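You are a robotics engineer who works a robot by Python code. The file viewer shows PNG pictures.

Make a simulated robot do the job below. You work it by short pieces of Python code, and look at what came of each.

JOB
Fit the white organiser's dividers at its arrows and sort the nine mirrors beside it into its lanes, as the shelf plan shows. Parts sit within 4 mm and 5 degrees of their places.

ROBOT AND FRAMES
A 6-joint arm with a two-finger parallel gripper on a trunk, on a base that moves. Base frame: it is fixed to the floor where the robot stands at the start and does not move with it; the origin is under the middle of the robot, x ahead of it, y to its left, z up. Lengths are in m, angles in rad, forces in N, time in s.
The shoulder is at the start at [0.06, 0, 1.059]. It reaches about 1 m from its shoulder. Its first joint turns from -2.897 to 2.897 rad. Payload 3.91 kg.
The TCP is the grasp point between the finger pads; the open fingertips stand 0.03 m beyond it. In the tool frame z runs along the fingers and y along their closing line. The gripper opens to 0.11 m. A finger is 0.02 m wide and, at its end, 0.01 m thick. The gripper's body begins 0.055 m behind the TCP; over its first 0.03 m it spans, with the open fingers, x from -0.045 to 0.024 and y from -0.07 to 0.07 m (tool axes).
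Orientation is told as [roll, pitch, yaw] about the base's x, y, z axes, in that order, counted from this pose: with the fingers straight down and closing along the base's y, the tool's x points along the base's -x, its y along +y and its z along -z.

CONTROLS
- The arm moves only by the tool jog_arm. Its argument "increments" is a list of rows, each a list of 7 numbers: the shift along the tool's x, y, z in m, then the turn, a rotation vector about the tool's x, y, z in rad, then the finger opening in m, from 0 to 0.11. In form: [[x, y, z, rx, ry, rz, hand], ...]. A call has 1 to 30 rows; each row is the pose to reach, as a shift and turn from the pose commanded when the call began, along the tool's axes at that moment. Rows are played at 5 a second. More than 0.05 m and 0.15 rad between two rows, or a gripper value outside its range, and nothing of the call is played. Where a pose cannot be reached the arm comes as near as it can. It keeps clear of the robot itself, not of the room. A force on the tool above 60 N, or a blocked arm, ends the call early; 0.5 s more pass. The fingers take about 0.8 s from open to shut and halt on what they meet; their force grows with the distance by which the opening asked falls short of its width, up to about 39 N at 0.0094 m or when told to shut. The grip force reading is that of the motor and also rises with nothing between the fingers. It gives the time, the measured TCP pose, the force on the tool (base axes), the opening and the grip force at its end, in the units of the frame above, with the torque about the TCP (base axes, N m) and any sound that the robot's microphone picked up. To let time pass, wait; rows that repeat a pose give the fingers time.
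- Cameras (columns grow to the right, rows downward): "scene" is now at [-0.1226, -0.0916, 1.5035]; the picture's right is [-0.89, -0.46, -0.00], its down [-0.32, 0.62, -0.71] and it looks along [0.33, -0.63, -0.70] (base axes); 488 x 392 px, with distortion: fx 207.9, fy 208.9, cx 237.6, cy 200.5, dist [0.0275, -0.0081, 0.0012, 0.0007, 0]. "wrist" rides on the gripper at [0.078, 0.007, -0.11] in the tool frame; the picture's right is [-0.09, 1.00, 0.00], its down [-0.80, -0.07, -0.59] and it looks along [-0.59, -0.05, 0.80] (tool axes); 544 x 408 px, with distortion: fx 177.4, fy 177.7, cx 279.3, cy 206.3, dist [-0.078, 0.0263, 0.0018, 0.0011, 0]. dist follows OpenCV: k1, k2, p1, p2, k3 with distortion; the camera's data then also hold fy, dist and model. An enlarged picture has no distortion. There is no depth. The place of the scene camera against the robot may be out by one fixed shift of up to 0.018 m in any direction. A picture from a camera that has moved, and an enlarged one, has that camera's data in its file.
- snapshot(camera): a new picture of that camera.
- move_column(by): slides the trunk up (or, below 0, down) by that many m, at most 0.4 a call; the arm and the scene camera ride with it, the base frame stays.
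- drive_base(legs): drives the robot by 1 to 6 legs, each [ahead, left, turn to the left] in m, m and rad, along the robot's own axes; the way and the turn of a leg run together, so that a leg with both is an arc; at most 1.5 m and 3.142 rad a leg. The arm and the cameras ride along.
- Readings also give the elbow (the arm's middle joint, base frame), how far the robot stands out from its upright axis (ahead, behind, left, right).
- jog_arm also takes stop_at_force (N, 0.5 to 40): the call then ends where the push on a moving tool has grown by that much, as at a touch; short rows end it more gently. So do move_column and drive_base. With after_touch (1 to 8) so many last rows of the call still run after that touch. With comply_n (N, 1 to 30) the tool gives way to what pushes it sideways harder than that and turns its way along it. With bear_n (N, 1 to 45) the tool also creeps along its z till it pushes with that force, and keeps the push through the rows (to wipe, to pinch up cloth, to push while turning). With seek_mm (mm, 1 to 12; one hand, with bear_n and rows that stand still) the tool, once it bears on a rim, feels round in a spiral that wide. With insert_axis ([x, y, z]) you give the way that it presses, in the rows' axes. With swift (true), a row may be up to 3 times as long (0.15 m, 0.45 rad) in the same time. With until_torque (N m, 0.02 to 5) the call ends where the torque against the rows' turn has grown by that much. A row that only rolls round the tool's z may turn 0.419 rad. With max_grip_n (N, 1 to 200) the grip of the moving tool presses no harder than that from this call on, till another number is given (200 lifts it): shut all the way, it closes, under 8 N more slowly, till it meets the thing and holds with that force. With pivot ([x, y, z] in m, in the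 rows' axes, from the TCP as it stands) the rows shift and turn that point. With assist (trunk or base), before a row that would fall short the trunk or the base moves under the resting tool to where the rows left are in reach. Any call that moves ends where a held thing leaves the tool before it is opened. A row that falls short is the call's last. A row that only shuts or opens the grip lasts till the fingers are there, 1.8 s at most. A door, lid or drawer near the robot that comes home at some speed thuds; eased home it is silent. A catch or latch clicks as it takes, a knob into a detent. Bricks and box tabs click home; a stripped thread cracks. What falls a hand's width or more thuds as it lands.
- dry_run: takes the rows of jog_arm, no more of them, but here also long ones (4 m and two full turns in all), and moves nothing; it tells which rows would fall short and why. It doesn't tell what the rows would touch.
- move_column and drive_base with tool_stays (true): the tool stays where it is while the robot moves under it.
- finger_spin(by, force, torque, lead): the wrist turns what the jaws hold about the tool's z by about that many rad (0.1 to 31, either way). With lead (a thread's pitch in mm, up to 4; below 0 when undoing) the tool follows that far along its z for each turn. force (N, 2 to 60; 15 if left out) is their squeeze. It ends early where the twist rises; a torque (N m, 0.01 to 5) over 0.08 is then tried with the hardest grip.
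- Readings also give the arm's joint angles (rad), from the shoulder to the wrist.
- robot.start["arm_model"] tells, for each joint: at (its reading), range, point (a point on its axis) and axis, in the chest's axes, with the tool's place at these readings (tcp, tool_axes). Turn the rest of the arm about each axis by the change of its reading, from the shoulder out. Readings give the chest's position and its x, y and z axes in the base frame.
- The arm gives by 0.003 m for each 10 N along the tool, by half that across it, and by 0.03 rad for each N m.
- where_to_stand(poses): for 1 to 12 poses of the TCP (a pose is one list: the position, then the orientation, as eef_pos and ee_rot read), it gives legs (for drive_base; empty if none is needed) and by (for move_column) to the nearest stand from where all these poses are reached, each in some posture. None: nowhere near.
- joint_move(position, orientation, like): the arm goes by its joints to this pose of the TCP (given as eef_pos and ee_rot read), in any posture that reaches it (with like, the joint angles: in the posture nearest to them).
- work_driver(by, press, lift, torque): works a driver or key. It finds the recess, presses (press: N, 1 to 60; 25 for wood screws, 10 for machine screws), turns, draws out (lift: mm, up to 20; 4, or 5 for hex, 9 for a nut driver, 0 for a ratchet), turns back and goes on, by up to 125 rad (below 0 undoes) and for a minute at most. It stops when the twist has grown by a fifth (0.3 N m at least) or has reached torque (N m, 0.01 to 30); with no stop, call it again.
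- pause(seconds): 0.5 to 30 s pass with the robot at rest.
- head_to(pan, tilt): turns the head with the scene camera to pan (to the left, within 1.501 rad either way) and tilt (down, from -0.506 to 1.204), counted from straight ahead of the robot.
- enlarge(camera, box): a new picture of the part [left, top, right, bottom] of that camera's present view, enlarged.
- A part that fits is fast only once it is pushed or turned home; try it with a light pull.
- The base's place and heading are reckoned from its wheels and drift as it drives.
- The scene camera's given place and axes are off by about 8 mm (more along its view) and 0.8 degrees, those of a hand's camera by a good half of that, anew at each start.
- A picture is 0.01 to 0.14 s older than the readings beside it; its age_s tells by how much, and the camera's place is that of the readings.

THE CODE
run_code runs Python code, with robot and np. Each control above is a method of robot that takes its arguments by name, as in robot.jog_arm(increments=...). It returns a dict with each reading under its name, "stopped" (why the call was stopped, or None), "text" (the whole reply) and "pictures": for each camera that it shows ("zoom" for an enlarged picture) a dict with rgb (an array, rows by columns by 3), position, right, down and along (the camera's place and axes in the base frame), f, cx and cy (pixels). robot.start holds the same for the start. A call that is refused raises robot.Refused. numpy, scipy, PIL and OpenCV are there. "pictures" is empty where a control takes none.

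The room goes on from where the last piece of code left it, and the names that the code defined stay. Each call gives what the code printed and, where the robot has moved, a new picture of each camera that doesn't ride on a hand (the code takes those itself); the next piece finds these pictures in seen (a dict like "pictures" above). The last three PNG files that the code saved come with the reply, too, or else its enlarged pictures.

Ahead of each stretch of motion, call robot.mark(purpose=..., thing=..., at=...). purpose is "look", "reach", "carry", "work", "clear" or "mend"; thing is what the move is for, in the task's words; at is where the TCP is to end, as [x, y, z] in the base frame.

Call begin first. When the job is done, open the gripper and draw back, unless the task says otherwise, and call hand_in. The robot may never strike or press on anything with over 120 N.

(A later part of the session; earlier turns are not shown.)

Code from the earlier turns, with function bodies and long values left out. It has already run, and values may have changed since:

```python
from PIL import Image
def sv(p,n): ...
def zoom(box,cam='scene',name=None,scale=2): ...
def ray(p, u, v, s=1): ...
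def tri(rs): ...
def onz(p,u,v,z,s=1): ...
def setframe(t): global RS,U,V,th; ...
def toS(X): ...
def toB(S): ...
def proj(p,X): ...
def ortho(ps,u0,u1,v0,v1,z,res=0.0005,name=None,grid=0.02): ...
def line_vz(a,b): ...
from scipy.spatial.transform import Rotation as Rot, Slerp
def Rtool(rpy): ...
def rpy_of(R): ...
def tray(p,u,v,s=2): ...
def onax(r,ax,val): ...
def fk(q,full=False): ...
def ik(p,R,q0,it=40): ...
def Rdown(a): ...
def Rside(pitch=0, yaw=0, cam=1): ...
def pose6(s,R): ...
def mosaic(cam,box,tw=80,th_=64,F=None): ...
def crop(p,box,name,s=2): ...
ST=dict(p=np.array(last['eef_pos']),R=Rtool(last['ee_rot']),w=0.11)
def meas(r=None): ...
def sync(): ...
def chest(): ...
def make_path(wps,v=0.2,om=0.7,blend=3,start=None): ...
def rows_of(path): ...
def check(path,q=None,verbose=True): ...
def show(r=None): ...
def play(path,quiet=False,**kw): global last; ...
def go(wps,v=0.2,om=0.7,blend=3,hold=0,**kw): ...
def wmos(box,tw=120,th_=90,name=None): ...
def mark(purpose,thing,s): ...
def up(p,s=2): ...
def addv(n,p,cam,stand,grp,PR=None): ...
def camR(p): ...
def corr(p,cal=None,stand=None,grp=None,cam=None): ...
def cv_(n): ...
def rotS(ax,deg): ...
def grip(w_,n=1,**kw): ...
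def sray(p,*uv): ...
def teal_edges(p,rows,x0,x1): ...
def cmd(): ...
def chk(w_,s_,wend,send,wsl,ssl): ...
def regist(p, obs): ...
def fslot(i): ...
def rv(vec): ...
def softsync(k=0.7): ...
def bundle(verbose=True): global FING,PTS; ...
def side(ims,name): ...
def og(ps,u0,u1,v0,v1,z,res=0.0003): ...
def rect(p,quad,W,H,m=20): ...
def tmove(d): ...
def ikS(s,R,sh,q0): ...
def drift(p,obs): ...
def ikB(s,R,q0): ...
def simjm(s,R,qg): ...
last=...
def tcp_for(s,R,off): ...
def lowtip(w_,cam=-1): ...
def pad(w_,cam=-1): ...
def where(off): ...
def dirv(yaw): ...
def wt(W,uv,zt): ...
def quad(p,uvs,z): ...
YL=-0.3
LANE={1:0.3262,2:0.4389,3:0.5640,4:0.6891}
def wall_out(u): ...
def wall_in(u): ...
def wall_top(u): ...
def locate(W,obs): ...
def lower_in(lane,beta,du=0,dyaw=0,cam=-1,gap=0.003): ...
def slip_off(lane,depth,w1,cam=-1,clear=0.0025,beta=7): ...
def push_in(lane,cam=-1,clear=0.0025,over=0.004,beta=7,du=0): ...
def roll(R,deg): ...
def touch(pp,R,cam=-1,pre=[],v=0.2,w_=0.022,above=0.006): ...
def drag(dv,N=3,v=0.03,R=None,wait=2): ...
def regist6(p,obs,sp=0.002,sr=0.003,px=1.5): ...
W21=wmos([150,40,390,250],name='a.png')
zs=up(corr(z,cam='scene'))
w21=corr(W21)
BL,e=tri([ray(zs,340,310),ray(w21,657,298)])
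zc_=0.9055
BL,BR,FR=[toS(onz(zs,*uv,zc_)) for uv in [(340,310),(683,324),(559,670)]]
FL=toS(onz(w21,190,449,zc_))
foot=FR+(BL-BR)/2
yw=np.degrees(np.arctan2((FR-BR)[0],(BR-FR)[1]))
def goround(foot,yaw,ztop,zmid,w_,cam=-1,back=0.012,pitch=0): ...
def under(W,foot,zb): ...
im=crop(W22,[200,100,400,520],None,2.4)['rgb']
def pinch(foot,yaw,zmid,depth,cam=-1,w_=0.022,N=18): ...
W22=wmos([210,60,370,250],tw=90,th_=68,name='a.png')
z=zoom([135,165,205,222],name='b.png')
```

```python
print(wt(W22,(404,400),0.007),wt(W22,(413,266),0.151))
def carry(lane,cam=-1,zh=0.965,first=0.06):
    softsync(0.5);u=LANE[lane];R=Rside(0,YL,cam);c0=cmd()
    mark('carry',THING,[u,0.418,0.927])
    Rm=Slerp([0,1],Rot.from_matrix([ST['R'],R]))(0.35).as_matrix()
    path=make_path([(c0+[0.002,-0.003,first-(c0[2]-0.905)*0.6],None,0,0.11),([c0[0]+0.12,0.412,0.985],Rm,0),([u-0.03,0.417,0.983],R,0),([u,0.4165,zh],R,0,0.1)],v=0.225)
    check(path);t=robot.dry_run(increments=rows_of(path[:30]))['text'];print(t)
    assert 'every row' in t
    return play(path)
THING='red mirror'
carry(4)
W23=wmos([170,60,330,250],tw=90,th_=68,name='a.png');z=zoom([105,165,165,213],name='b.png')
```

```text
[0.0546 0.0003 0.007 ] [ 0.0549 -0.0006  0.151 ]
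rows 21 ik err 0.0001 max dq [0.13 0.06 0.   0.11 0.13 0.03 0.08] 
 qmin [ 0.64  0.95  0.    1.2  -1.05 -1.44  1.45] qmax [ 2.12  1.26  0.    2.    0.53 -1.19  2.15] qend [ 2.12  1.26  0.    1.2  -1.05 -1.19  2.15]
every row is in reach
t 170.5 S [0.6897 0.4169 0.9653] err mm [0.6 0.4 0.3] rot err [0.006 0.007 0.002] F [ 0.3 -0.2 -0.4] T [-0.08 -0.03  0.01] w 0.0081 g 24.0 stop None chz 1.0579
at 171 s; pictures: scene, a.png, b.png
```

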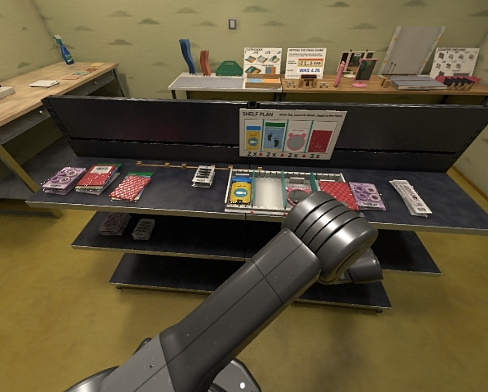

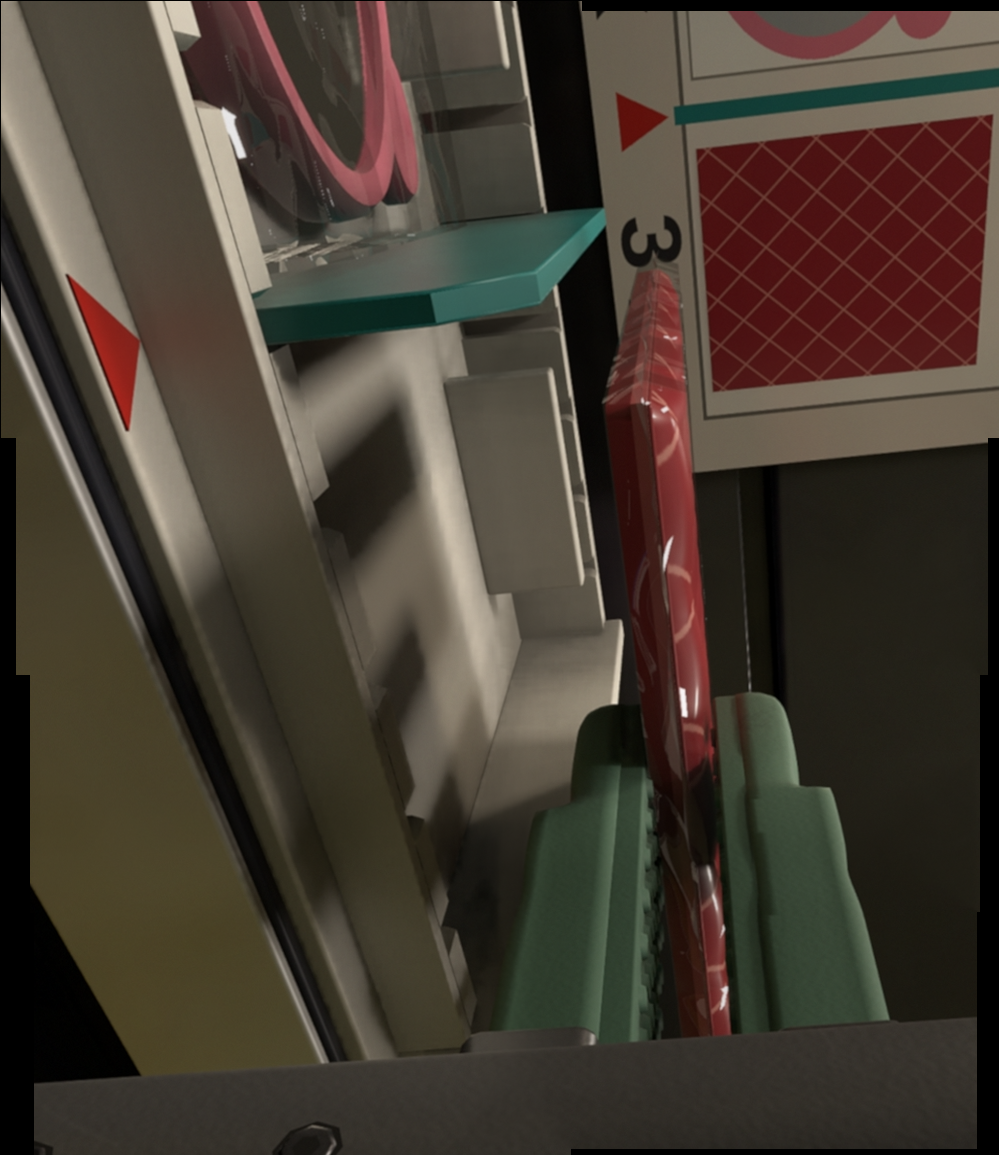

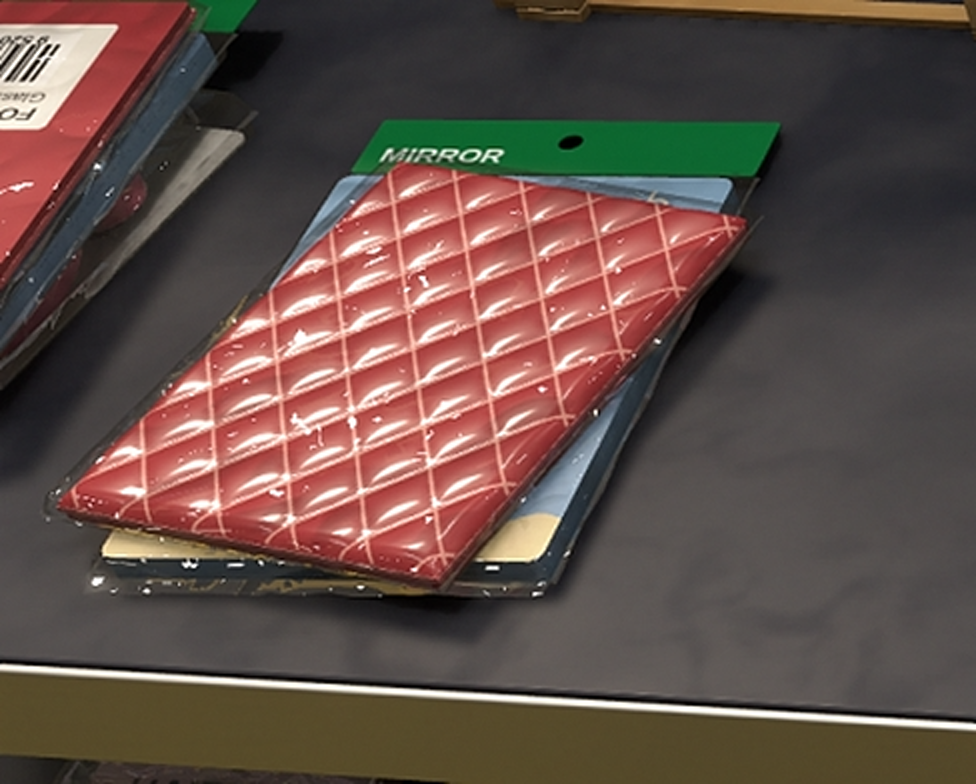

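```python
zB=up(corr(z,cam='scene'))
P,Rt=locate(W23,[('a3L',(67,274)),('a3R',(128,431)),('s4TFL',(549,369)),('s4BFL',(445,380))])
softsync(0.9)
r=lower_in(4,7.1,du=-0.0003)
assert r['stopped'] and abs(where(pad(last['width']))[2]-0.9196)<0.003
mark('work','red mirror',[LANE[4],0.437,0.94])
slip_off(4,0.023,0.0155)
push_in(4,clear=0.0025,over=0.0048)
W23=wmos([190,60,350,250],tw=90,th_=68,name='a.png');z=zoom([295,160,365,216],name='b.png')
QB=quad(zB,[(57,507),(441,585),(746,218),(392,162)],0.9145)
```

```text
TCP [0.6893 0.4158 0.9663] minus reading [-0.4 -1.1  1. ] z axis [0.0055 1.     0.0051] x axis [-1.      0.0055  0.004 ] res px 4.7
t 171.8 S [0.6886 0.4173 0.9336] err mm [-0.   0.5 -0.7] rot err [-0.003 -0.002 -0.   ] F [-0.3 -0.1 -0.2] T [-0.1   0.03  0.  ] w 0.0081 g 24.3 stop None chz 1.058
t 173.3 S [0.689  0.4181 0.9293] err mm [0. 0. 0.] rot err [0. 0. 0.] F [-0.1  0.4  0.4] T [-0.03  0.02 -0.01] w 0.0081 g 23.9 stop stopped in row 5: the force on the tool changed by as much as was asked; the commanded pose now lies on the row's line, as far along as the tool got chz 1.0579
pad tip [0.6891 0.4473 0.9215] aim [0.6888 0.4461 0.9196]
t 174.0 S [0.6893 0.4177 0.9281] err mm [ 0.3 -0.3 -1.2] rot err [-0.001  0.001 -0.   ] F [-0.2  0.6  0. ] T [-0.01  0.01  0.01] w 0.0152 g 0.1 stop None chz 1.0579
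t 175.4 S [0.6893 0.3841 0.9405] err mm [ 0.4 -0.2 -1.1] rot err [-0.005 -0.006  0.001] F [-0.3 -0.7  0.5] T [ 0.02 -0.02  0.  ] w 0.0152 g 0.1 stop None chz 1.058
pad tip [0.6895 0.4129 0.9292]
t 178.0 S [0.6885 0.4239 0.9393] err mm [0. 0. 0.] rot err [0. 0. 0.] F [ 0.3 -0.1  0.5] T [ 0.01 -0.04 -0.03] w 0.0152 g 0.0 stop stopped in row 10: the force on the tool changed by as much as was asked; the commanded pose now lies on the row's line, as far along as the tool got chz 1.0579
pad tip [0.6887 0.4527 0.928 ] wall in 0.4608545
foot [-0.1541  0.4655  0.9145] head [-0.1333  0.6077  0.9145] len 0.1437 wid 0.1091 yaw -8.34 -9.40
at 178 s; pictures: scene, a.png, b.png
```

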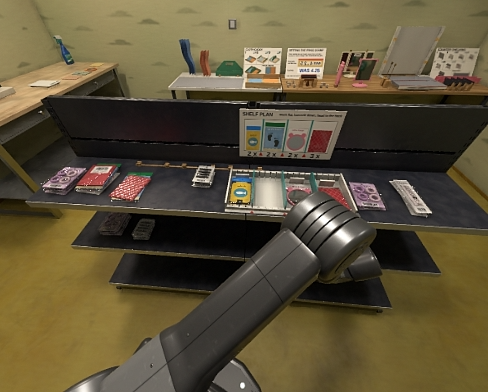

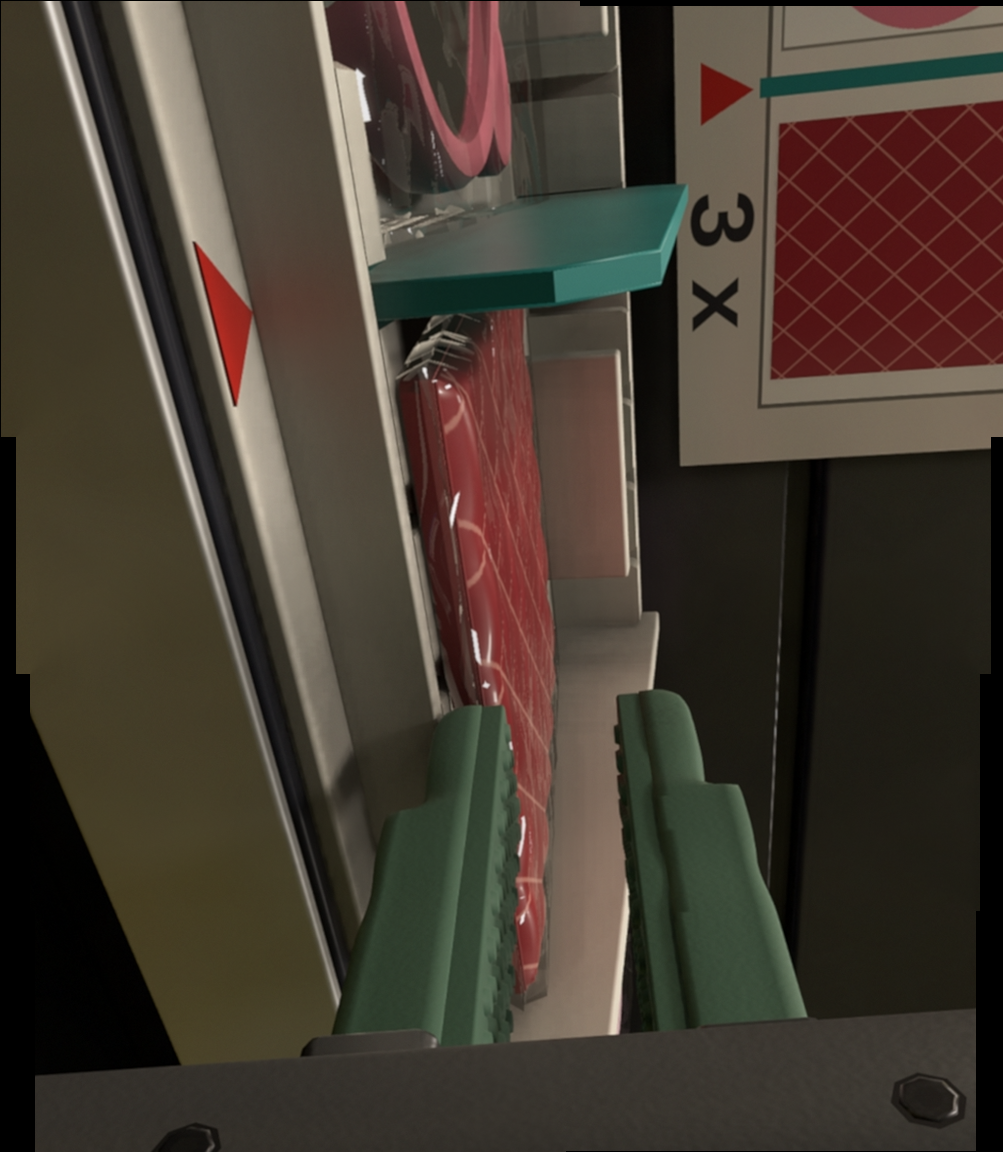

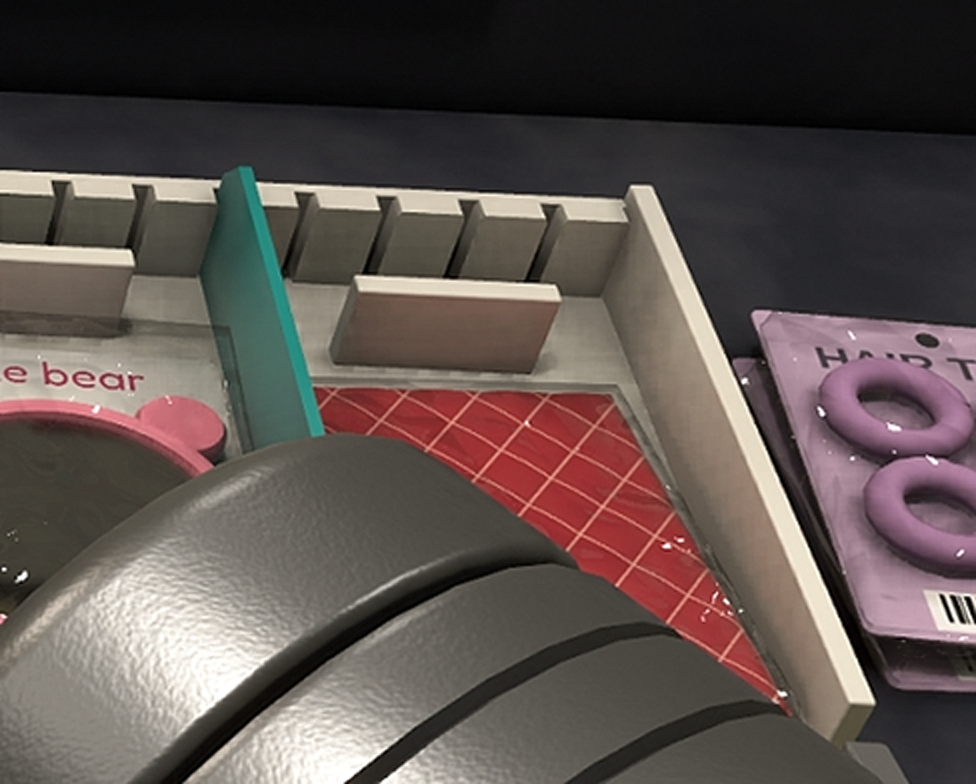

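```python
zs=up(corr(z,cam='scene'))
a,b,c_=toS(onz(zs,314,387,0.909)),toS(onz(zs,612,393,0.909)),toS(onz(zs,788,706,0.921));print(a,b,c_,np.degrees(np.arctan2((b-a)[1],(b-a)[0])))
a,b=toS(onz(zs,335,362,0.904)),toS(onz(zs,536,372,0.904));print(a,b,np.degrees(np.arctan2((b-a)[1],(b-a)[0])))
P,Rt=locate(W23,[('a3L',(194,241)),('a3R',(235,406)),('s4TFL',(617,351))])
for zt in (0.030,0.033):
    X=wt(W23,(435,380),zt);print(X,toS(P+Rt@X))
```

```text
[0.6497 0.5996 0.909 ] [0.739  0.6038 0.909 ] [0.7456 0.4645 0.921 ] 2.6698038641491046
[0.6608 0.6179 0.904 ] [0.7214 0.6179 0.904 ] -0.016305825963000356
TCP [0.6893 0.4224 0.9406] minus reading [ 0.8 -1.6  1.3] z axis [ 0.0049  0.9923 -0.1238] x axis [-1.      0.0044 -0.0047] res px 0.7
[ 0.0539 -0.012   0.03  ] [0.6356 0.4509 0.9247]
[ 0.0534 -0.0123  0.033 ] [0.636  0.4538 0.924 ]
at 178 s; pictures: none, as the robot has not moved
```

```python
def wall_top(u): return 0.9172+(u-0.3)*0.0035
c0=cmd();mark('mend','red mirror',c0+[-0.028,0.015,0.003])
go([(c0+[0,-0.003,0.002],None,None),(c0+[-0.028,-0.003,0.0032],None,None)],v=0.05,blend=1)
r=go([(c0+[-0.028,0.0148,0.0032],None,None)],v=0.02,blend=1,stop_at_force=3)
print(where(pad(last['width'])))
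W23=wmos([190,60,350,250],tw=90,th_=68,name='a.png');z=zoom([295,160,365,216],name='b.png')
```

```text
t 179.1 S [0.6616 0.4197 0.9423] err mm [ 1.1 -1.2 -0.2] rot err [ 0.  0. -0.] F [-0.6  0.4  0.2] T [0.01 0.02 0.  ] w 0.0152 g 0.1 stop None chz 1.0579
t 180.5 S [0.6613 0.4375 0.9422] err mm [ 0.8 -1.2 -0.3] rot err [-0.     0.     0.002] F [ 0.3 -0.8 -0.2] T [ 0.03 -0.01  0.05] w 0.0152 g 0.1 stop None chz 1.058
[0.6615 0.4663 0.9309]
at 181 s; pictures: scene, a.png, b.png
```

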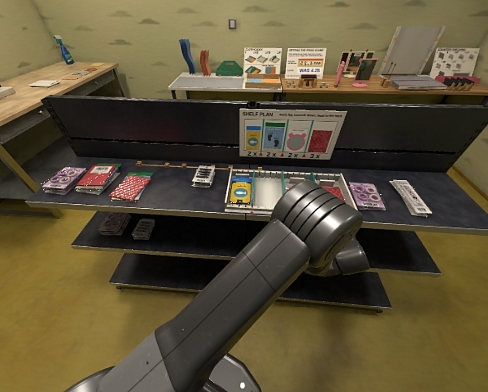

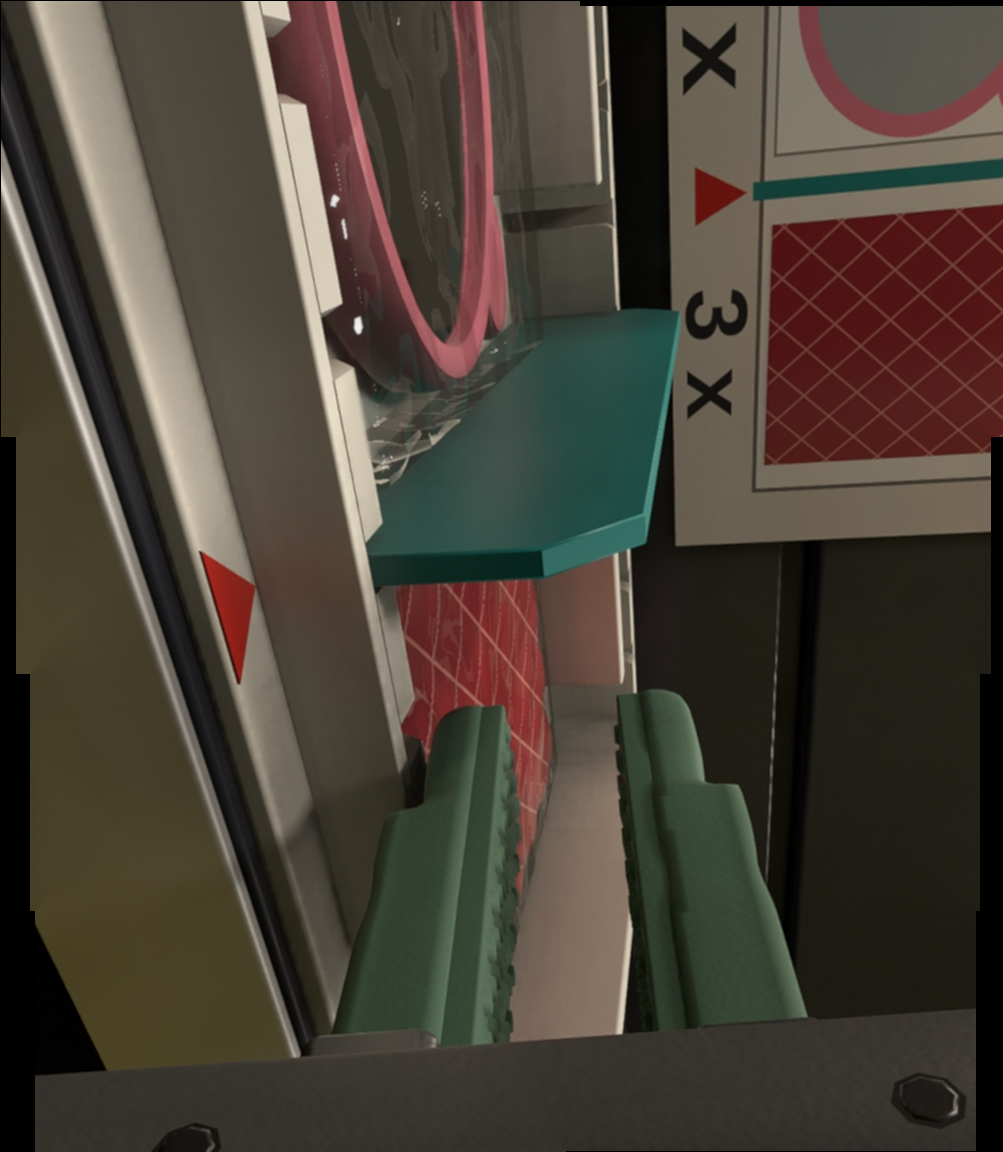

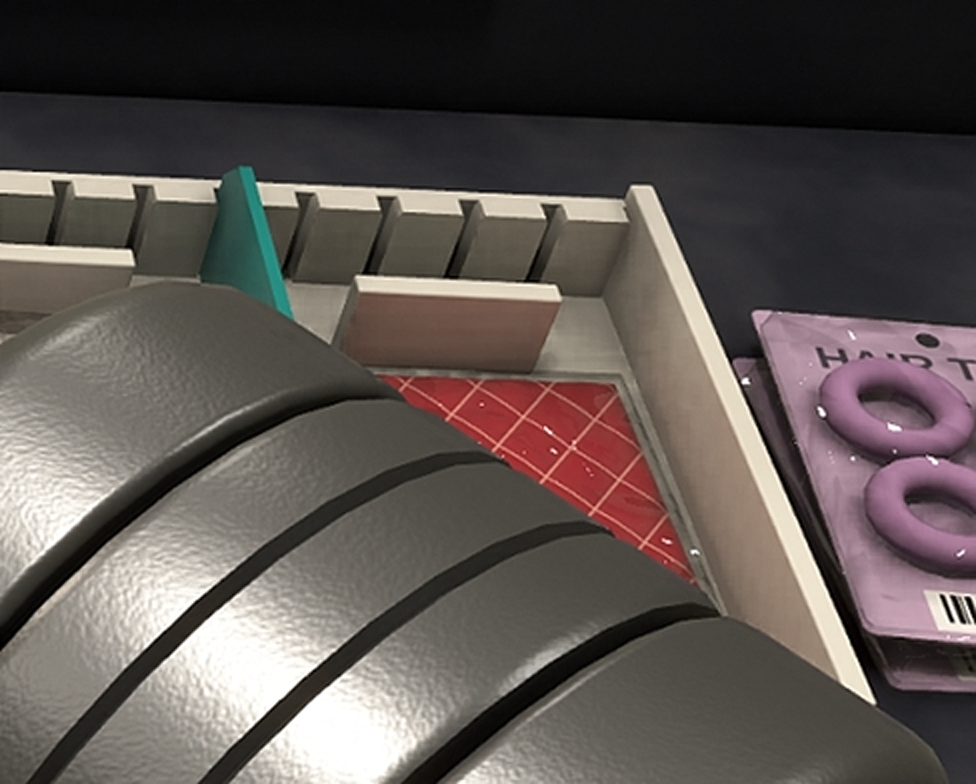

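```python
def leave(): return (cmd()+[-0.004,-0.035,0.015],None,None,0.12)
softsync(0.6)
foot=np.array([-0.1541,0.4655,0]);yw=-8.8
pp=foot+0.074*dirv(yw)+[0,0,0.9205];Rd=Rside(27,yw,-1)
mark('reach','red mirror',tcp_for(pp,Rd,lowtip(0.022)))
r=touch(pp,Rd,pre=[leave(),([0.25,0.42,0.985],Rside(10,-2,-1),0.022),([-0.08,0.49,0.995],Rside(24,-7,-1),0.022)],v=0.23,above=0.008)
if r['stopped']:
    mark('work','red mirror',cmd()-0.0535*dirv(yw))
    drag(-0.0535*dirv(yw),v=0.04)
z=zoom([100,165,165,217],name='b.png');W21=wmos([150,40,390,250],name='a.png');z4=zoom([270,160,360,225],name='c.png')
```

```text
rows 23 ik err 0.0001 max dq [0.13 0.06 0.   0.13 0.21 0.09 0.19] 
 qmin [ 0.57  0.79  0.    1.11 -1.07 -1.12  0.27] qmax [ 2.08  1.23  0.    1.98  1.68 -0.63  2.13] qend [ 0.57  0.99  0.    1.11  1.67 -0.67  0.28]
t 186.3 S [-0.1472  0.5298  0.9605] err mm [-2.   6.6  1. ] rot err [ 0.004  0.001 -0.004] F [-0.4  0.1  0.3] T [ 0.02  0.01 -0.01] w 0.0212 g 0.0 stop None chz 1.0595
t 188.3 S [-0.1448  0.5222  0.9495] err mm [0. 0. 0.] rot err [0. 0. 0.] F [ 0.2 -0.1  1.7] T [ 0.05 -0.02  0.01] w 0.0215 g 0.1 stop stopped in row 6: the force on the tool changed by as much as was asked; the commanded pose now lies on the row's line, as far along as the tool got chz 1.0595
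tip [-0.1424  0.5377  0.9186]
t 190.7 S [-0.1515  0.4695  0.9505] err mm [1.5 0.2 1. ] rot err [ 0.001 -0.001  0.001] F [1.1 0.8 2. ] T [ 0.01 -0.06  0.  ] w 0.0209 g 0.0 stop None chz 1.0596
at 191 s; pictures: scene, b.png, a.png, c.png
```

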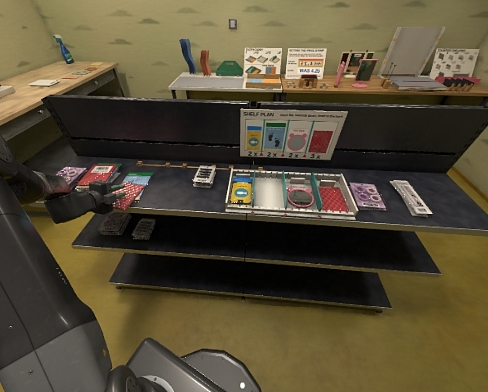

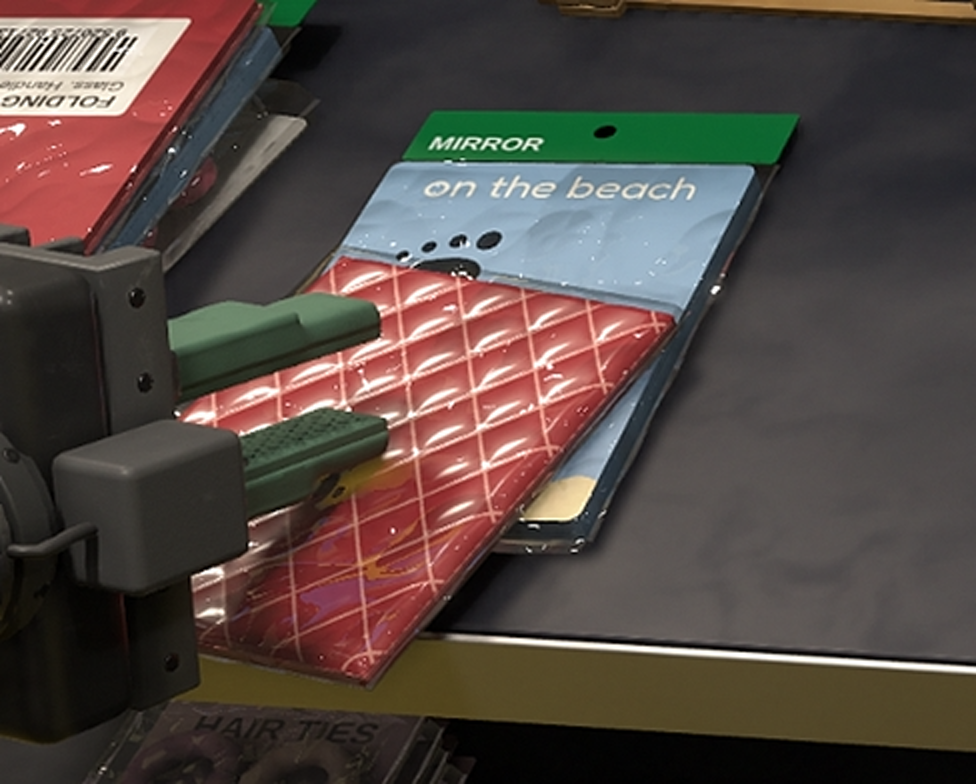

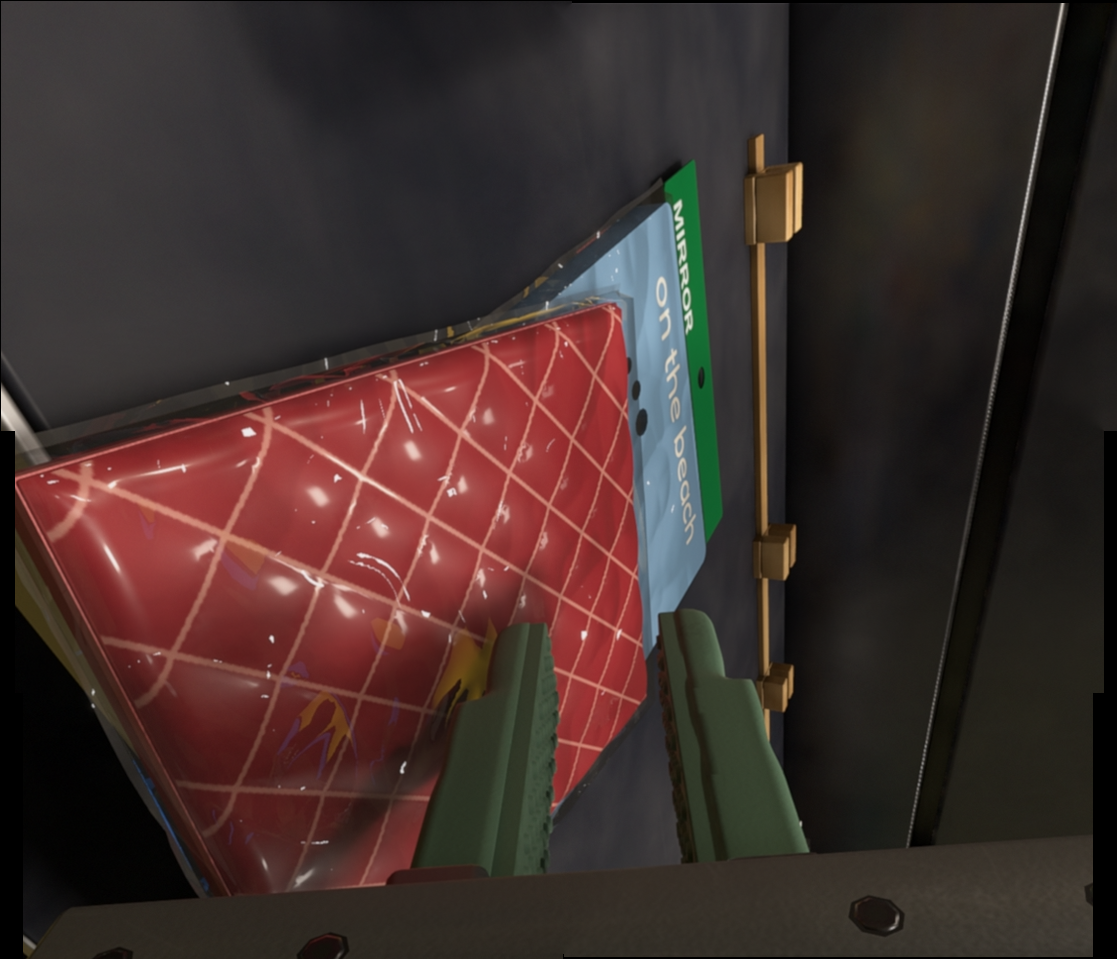

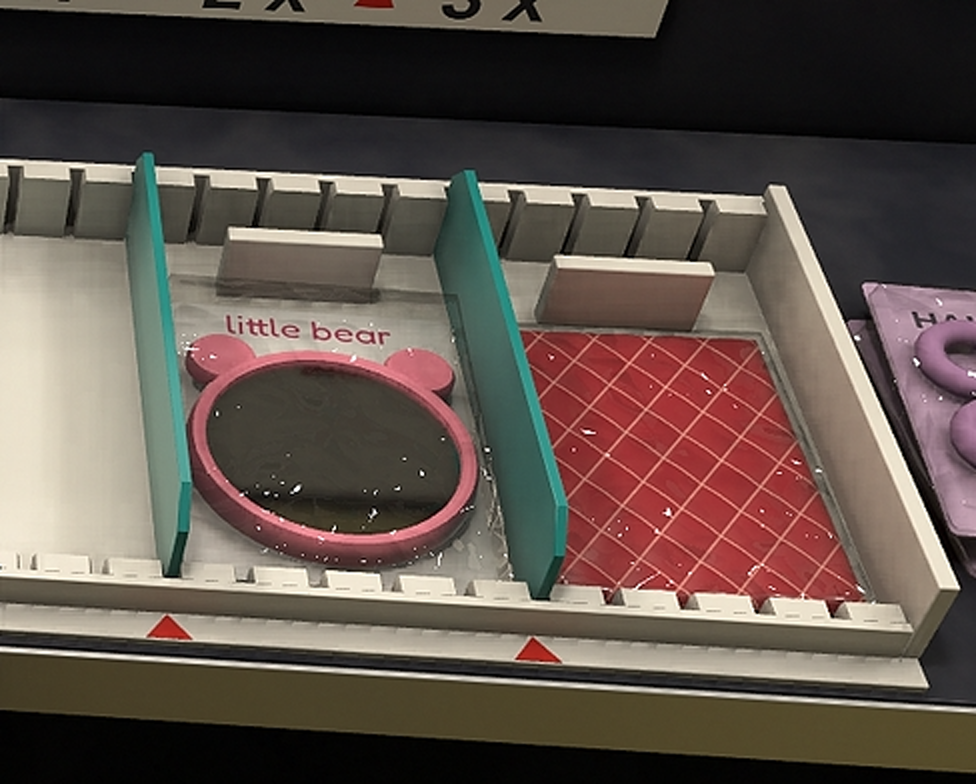

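```python
z4s=up(corr(z4,cam='scene'))
a,b,c_=[toS(onz(z4s,*uv,0.909)) for uv in [(521,330),(756,340),(866,602)]];print('lane4 red',a,b,c_,'stop',toS(onz(z4s,692,331,0.904)),'wall',toS(onz(z4s,747,272,0.904)))
zs=up(corr(z,cam='scene'));w21=corr(W21)
BL,e=tri([ray(zs,340,256),ray(w21,617,302)]);print(toS(BL),e)
zc_=0.914
BL,BR,FR=[toS(onz(zs,*uv,zc_)) for uv in [(340,256),(677,316),(371,682)]];FL=toS(onz(w21,16,481,zc_));print(BL,BR,FR,FL)
foot=FR+(BL-BR)/2;foot[2]=0;yw=(np.degrees(np.arctan2((FR-BR)[0],(BR-FR)[1]))+np.degrees(np.arctan2((BR-BL)[1],(BR-BL)[0])))/2;print(foot,yw)
mark('reach','red mirror',foot-0.01*dirv(yw)+[0,0,0.9135])
softsync(0.6)
goround(foot,yw,0.919,0.9135,0.022,pitch=-11)
print(where([0,0,0.03]))
W22=wmos([230,90,330,240],tw=80,th_=60,name='a.png');z=zoom([100,165,165,217],name='b.png');side(under(W22,foot,0.9095),'c.png')
```

```text
lane4 red [0.6504 0.6068 0.909 ] [0.7408 0.6082 0.909 ] [0.7429 0.4701 0.909 ] stop [0.7202 0.6177 0.904 ] wall [0.7513 0.6568 0.904 ]
[-0.1958  0.566   0.9129] 7.950819050185366e-05
[-0.1947  0.5647  0.914 ] [-0.0871  0.5469  0.914 ] [-0.1084  0.4042  0.914 ] [-0.2195  0.4254  0.914 ]
[-0.1622  0.4131  0.    ] -8.946512571076806
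t 193.0 S [-0.169   0.369   0.9069] err mm [-0.3 -3.2 -0.9] rot err [-0.007 -0.001  0.003] F [ 0.4  0.6 -0.2] T [-0.   -0.01 -0.02] w 0.0213 g 0.1 stop None chz 1.0578
[-0.1645  0.3982  0.9124]
at 193 s; pictures: scene, a.png, b.png, c.png
```

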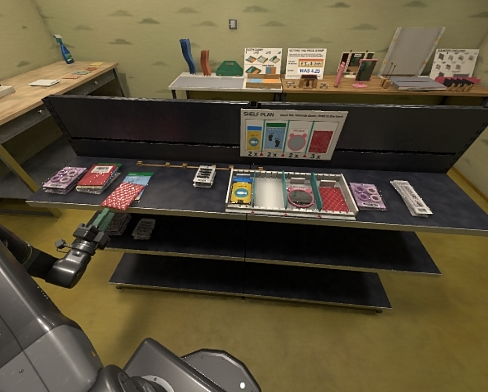

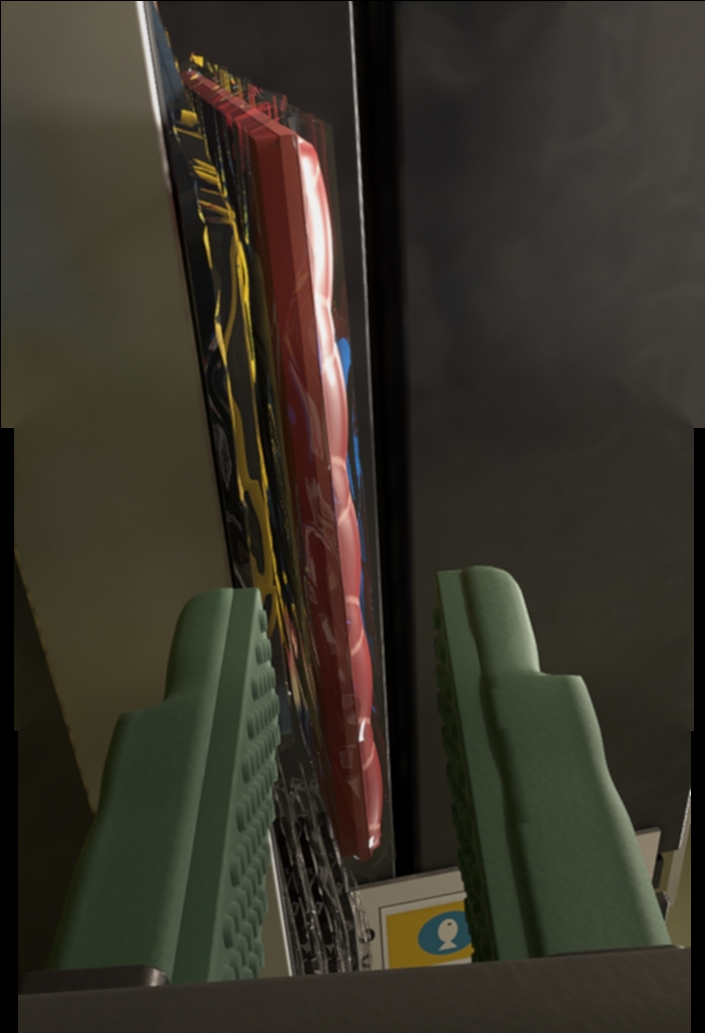

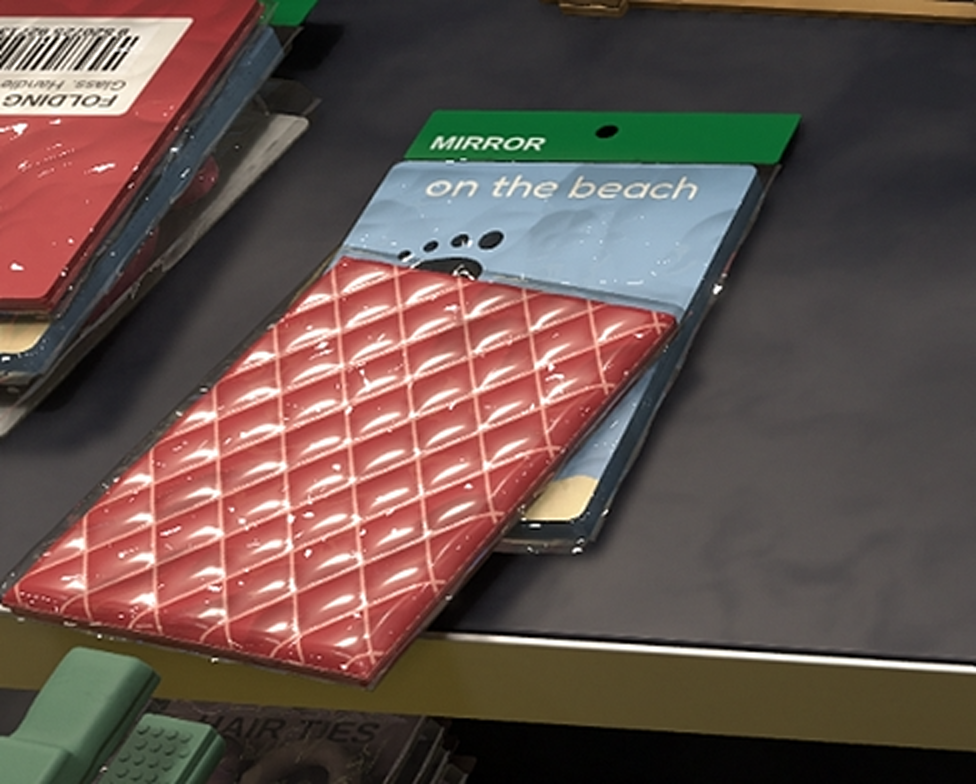

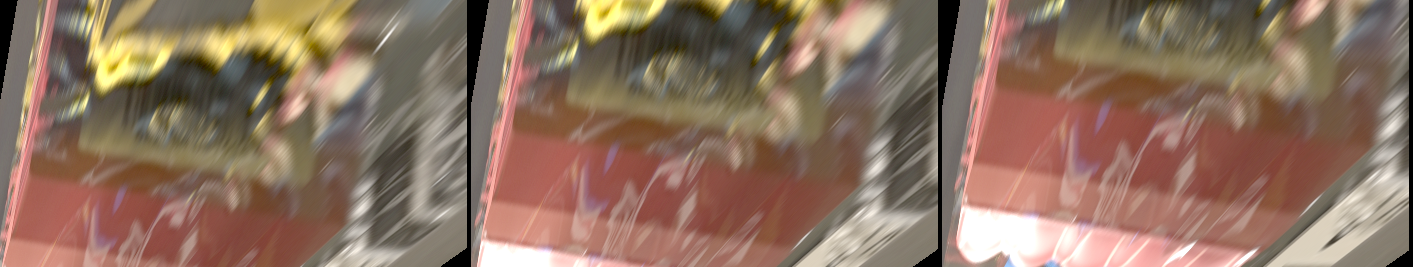

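```python
r=pinch(foot+[-0.0007,0,0],-9.0,0.9138,0.018,w_=0.019)
W22=wmos([230,90,330,240],tw=80,th_=60,name='a.png');z=zoom([100,165,165,217],name='b.png')
```

```text
t 195.1 S [-0.1645  0.4019  0.9144] err mm [0.3 0.7 0.6] rot err [ 0.004 -0.005  0.004] F [0.7 0.2 0.6] T [-0.02 -0.01  0.04] w 0.0185 g 0.1 stop None chz 1.0578
t 196.1 S [-0.1644  0.4021  0.9143] err mm [0.4 0.8 0.5] rot err [-0.     0.002  0.003] F [-0.5 -0.4  0.6] T [0.03 0.02 0.  ] w 0.0085 g 16.9 stop None chz 1.0579
tips [-0.1598  0.4318  0.9143]
at 196 s; pictures: scene, a.png, b.png
```

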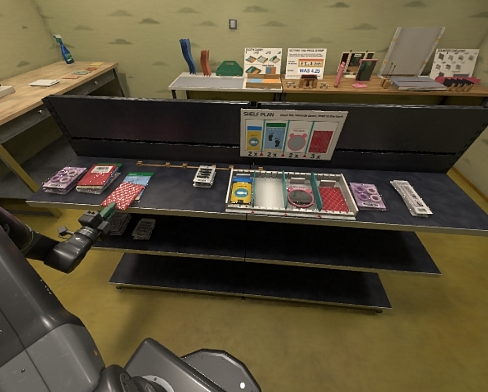

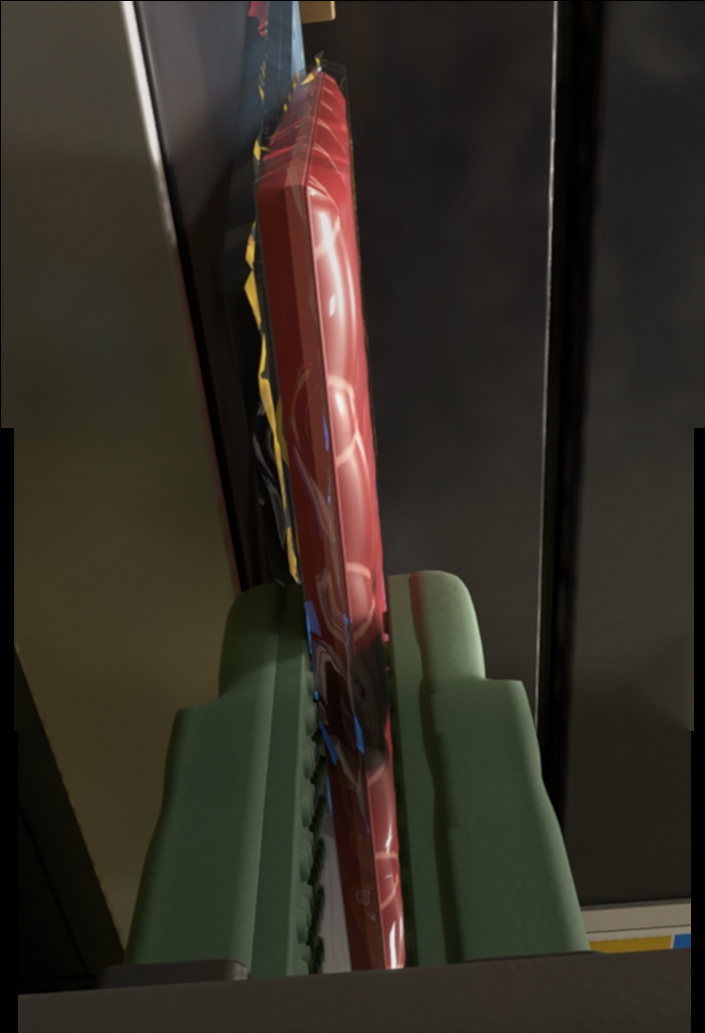

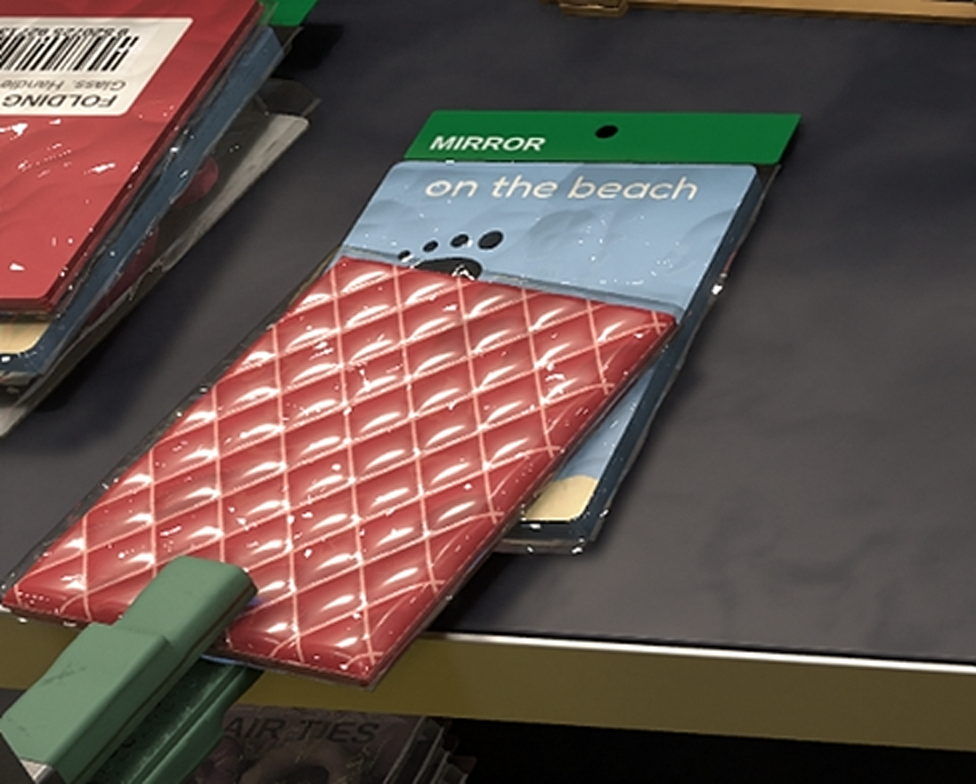

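```python
def inhand(W,fuv,huv,zf,L,Wd):
    a,b=wt(W,fuv,zf),wt(W,huv,zf+L);off=a[0]-Wd/2;ang=np.degrees((b[0]-a[0])/L);print('offset to the left %.4f, yaw in hand %.2f'%(off,ang));return off,ang
off,ang=inhand(W22,(306,185),(323,69),0.011,0.144,0.109)
carry(4)
W23=wmos([170,60,330,250],tw=90,th_=68,name='a.png');zB=up(corr(zoom([100,162,165,214],name='b.png'),cam='scene'))
softsync(0.9)
r=lower_in(4,3.0,du=off-0.0005,dyaw=-ang)
z=zoom([295,160,365,216],name='c.png');W23=wmos([190,60,350,250],tw=90,th_=68,name='a.png')
```

```text
offset to the left 0.0036, yaw in hand -0.68
rows 25 ik err 0.0001 max dq [0.13 0.05 0.   0.12 0.14 0.03 0.08] 
 qmin [ 0.29  0.94  0.    1.2  -1.05 -1.37  0.99] qmax [ 2.12  1.26  0.    1.98  1.13 -1.18  2.15] qend [ 2.12  1.26  0.    1.2  -1.05 -1.18  2.15]
every row is in reach
t 201.6 S [0.6937 0.4183 0.9658] err mm [4.6 1.8 0.8] rot err [ 0.001  0.001 -0.004] F [ 0.1 -0.4 -0.6] T [-0.08 -0.   -0.02] w 0.0085 g 16.7 stop None chz 1.0582
t 203.3 S [0.6887 0.4157 0.9312] err mm [-3.7 -0.6 -1. ] rot err [ 0.002  0.    -0.001] F [-0.4  0.1 -1.4] T [-0.09  0.02  0.01] w 0.0085 g 16.1 stop None chz 1.0581
t 204.9 S [0.6886 0.415  0.9242] err mm [0. 0. 0.] rot err [0. 0. 0.] F [0.1 0.4 0.7] T [ 0.07 -0.01 -0.01] w 0.0085 g 16.5 stop stopped in row 5: the force on the tool changed by as much as was asked; the commanded pose now lies on the row's line, as far along as the tool got chz 1.0581
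pad tip [0.6885 0.4447 0.9185] aim [0.6922 0.4461 0.9193]
at 205 s; pictures: scene, b.png, c.png, a.png
```

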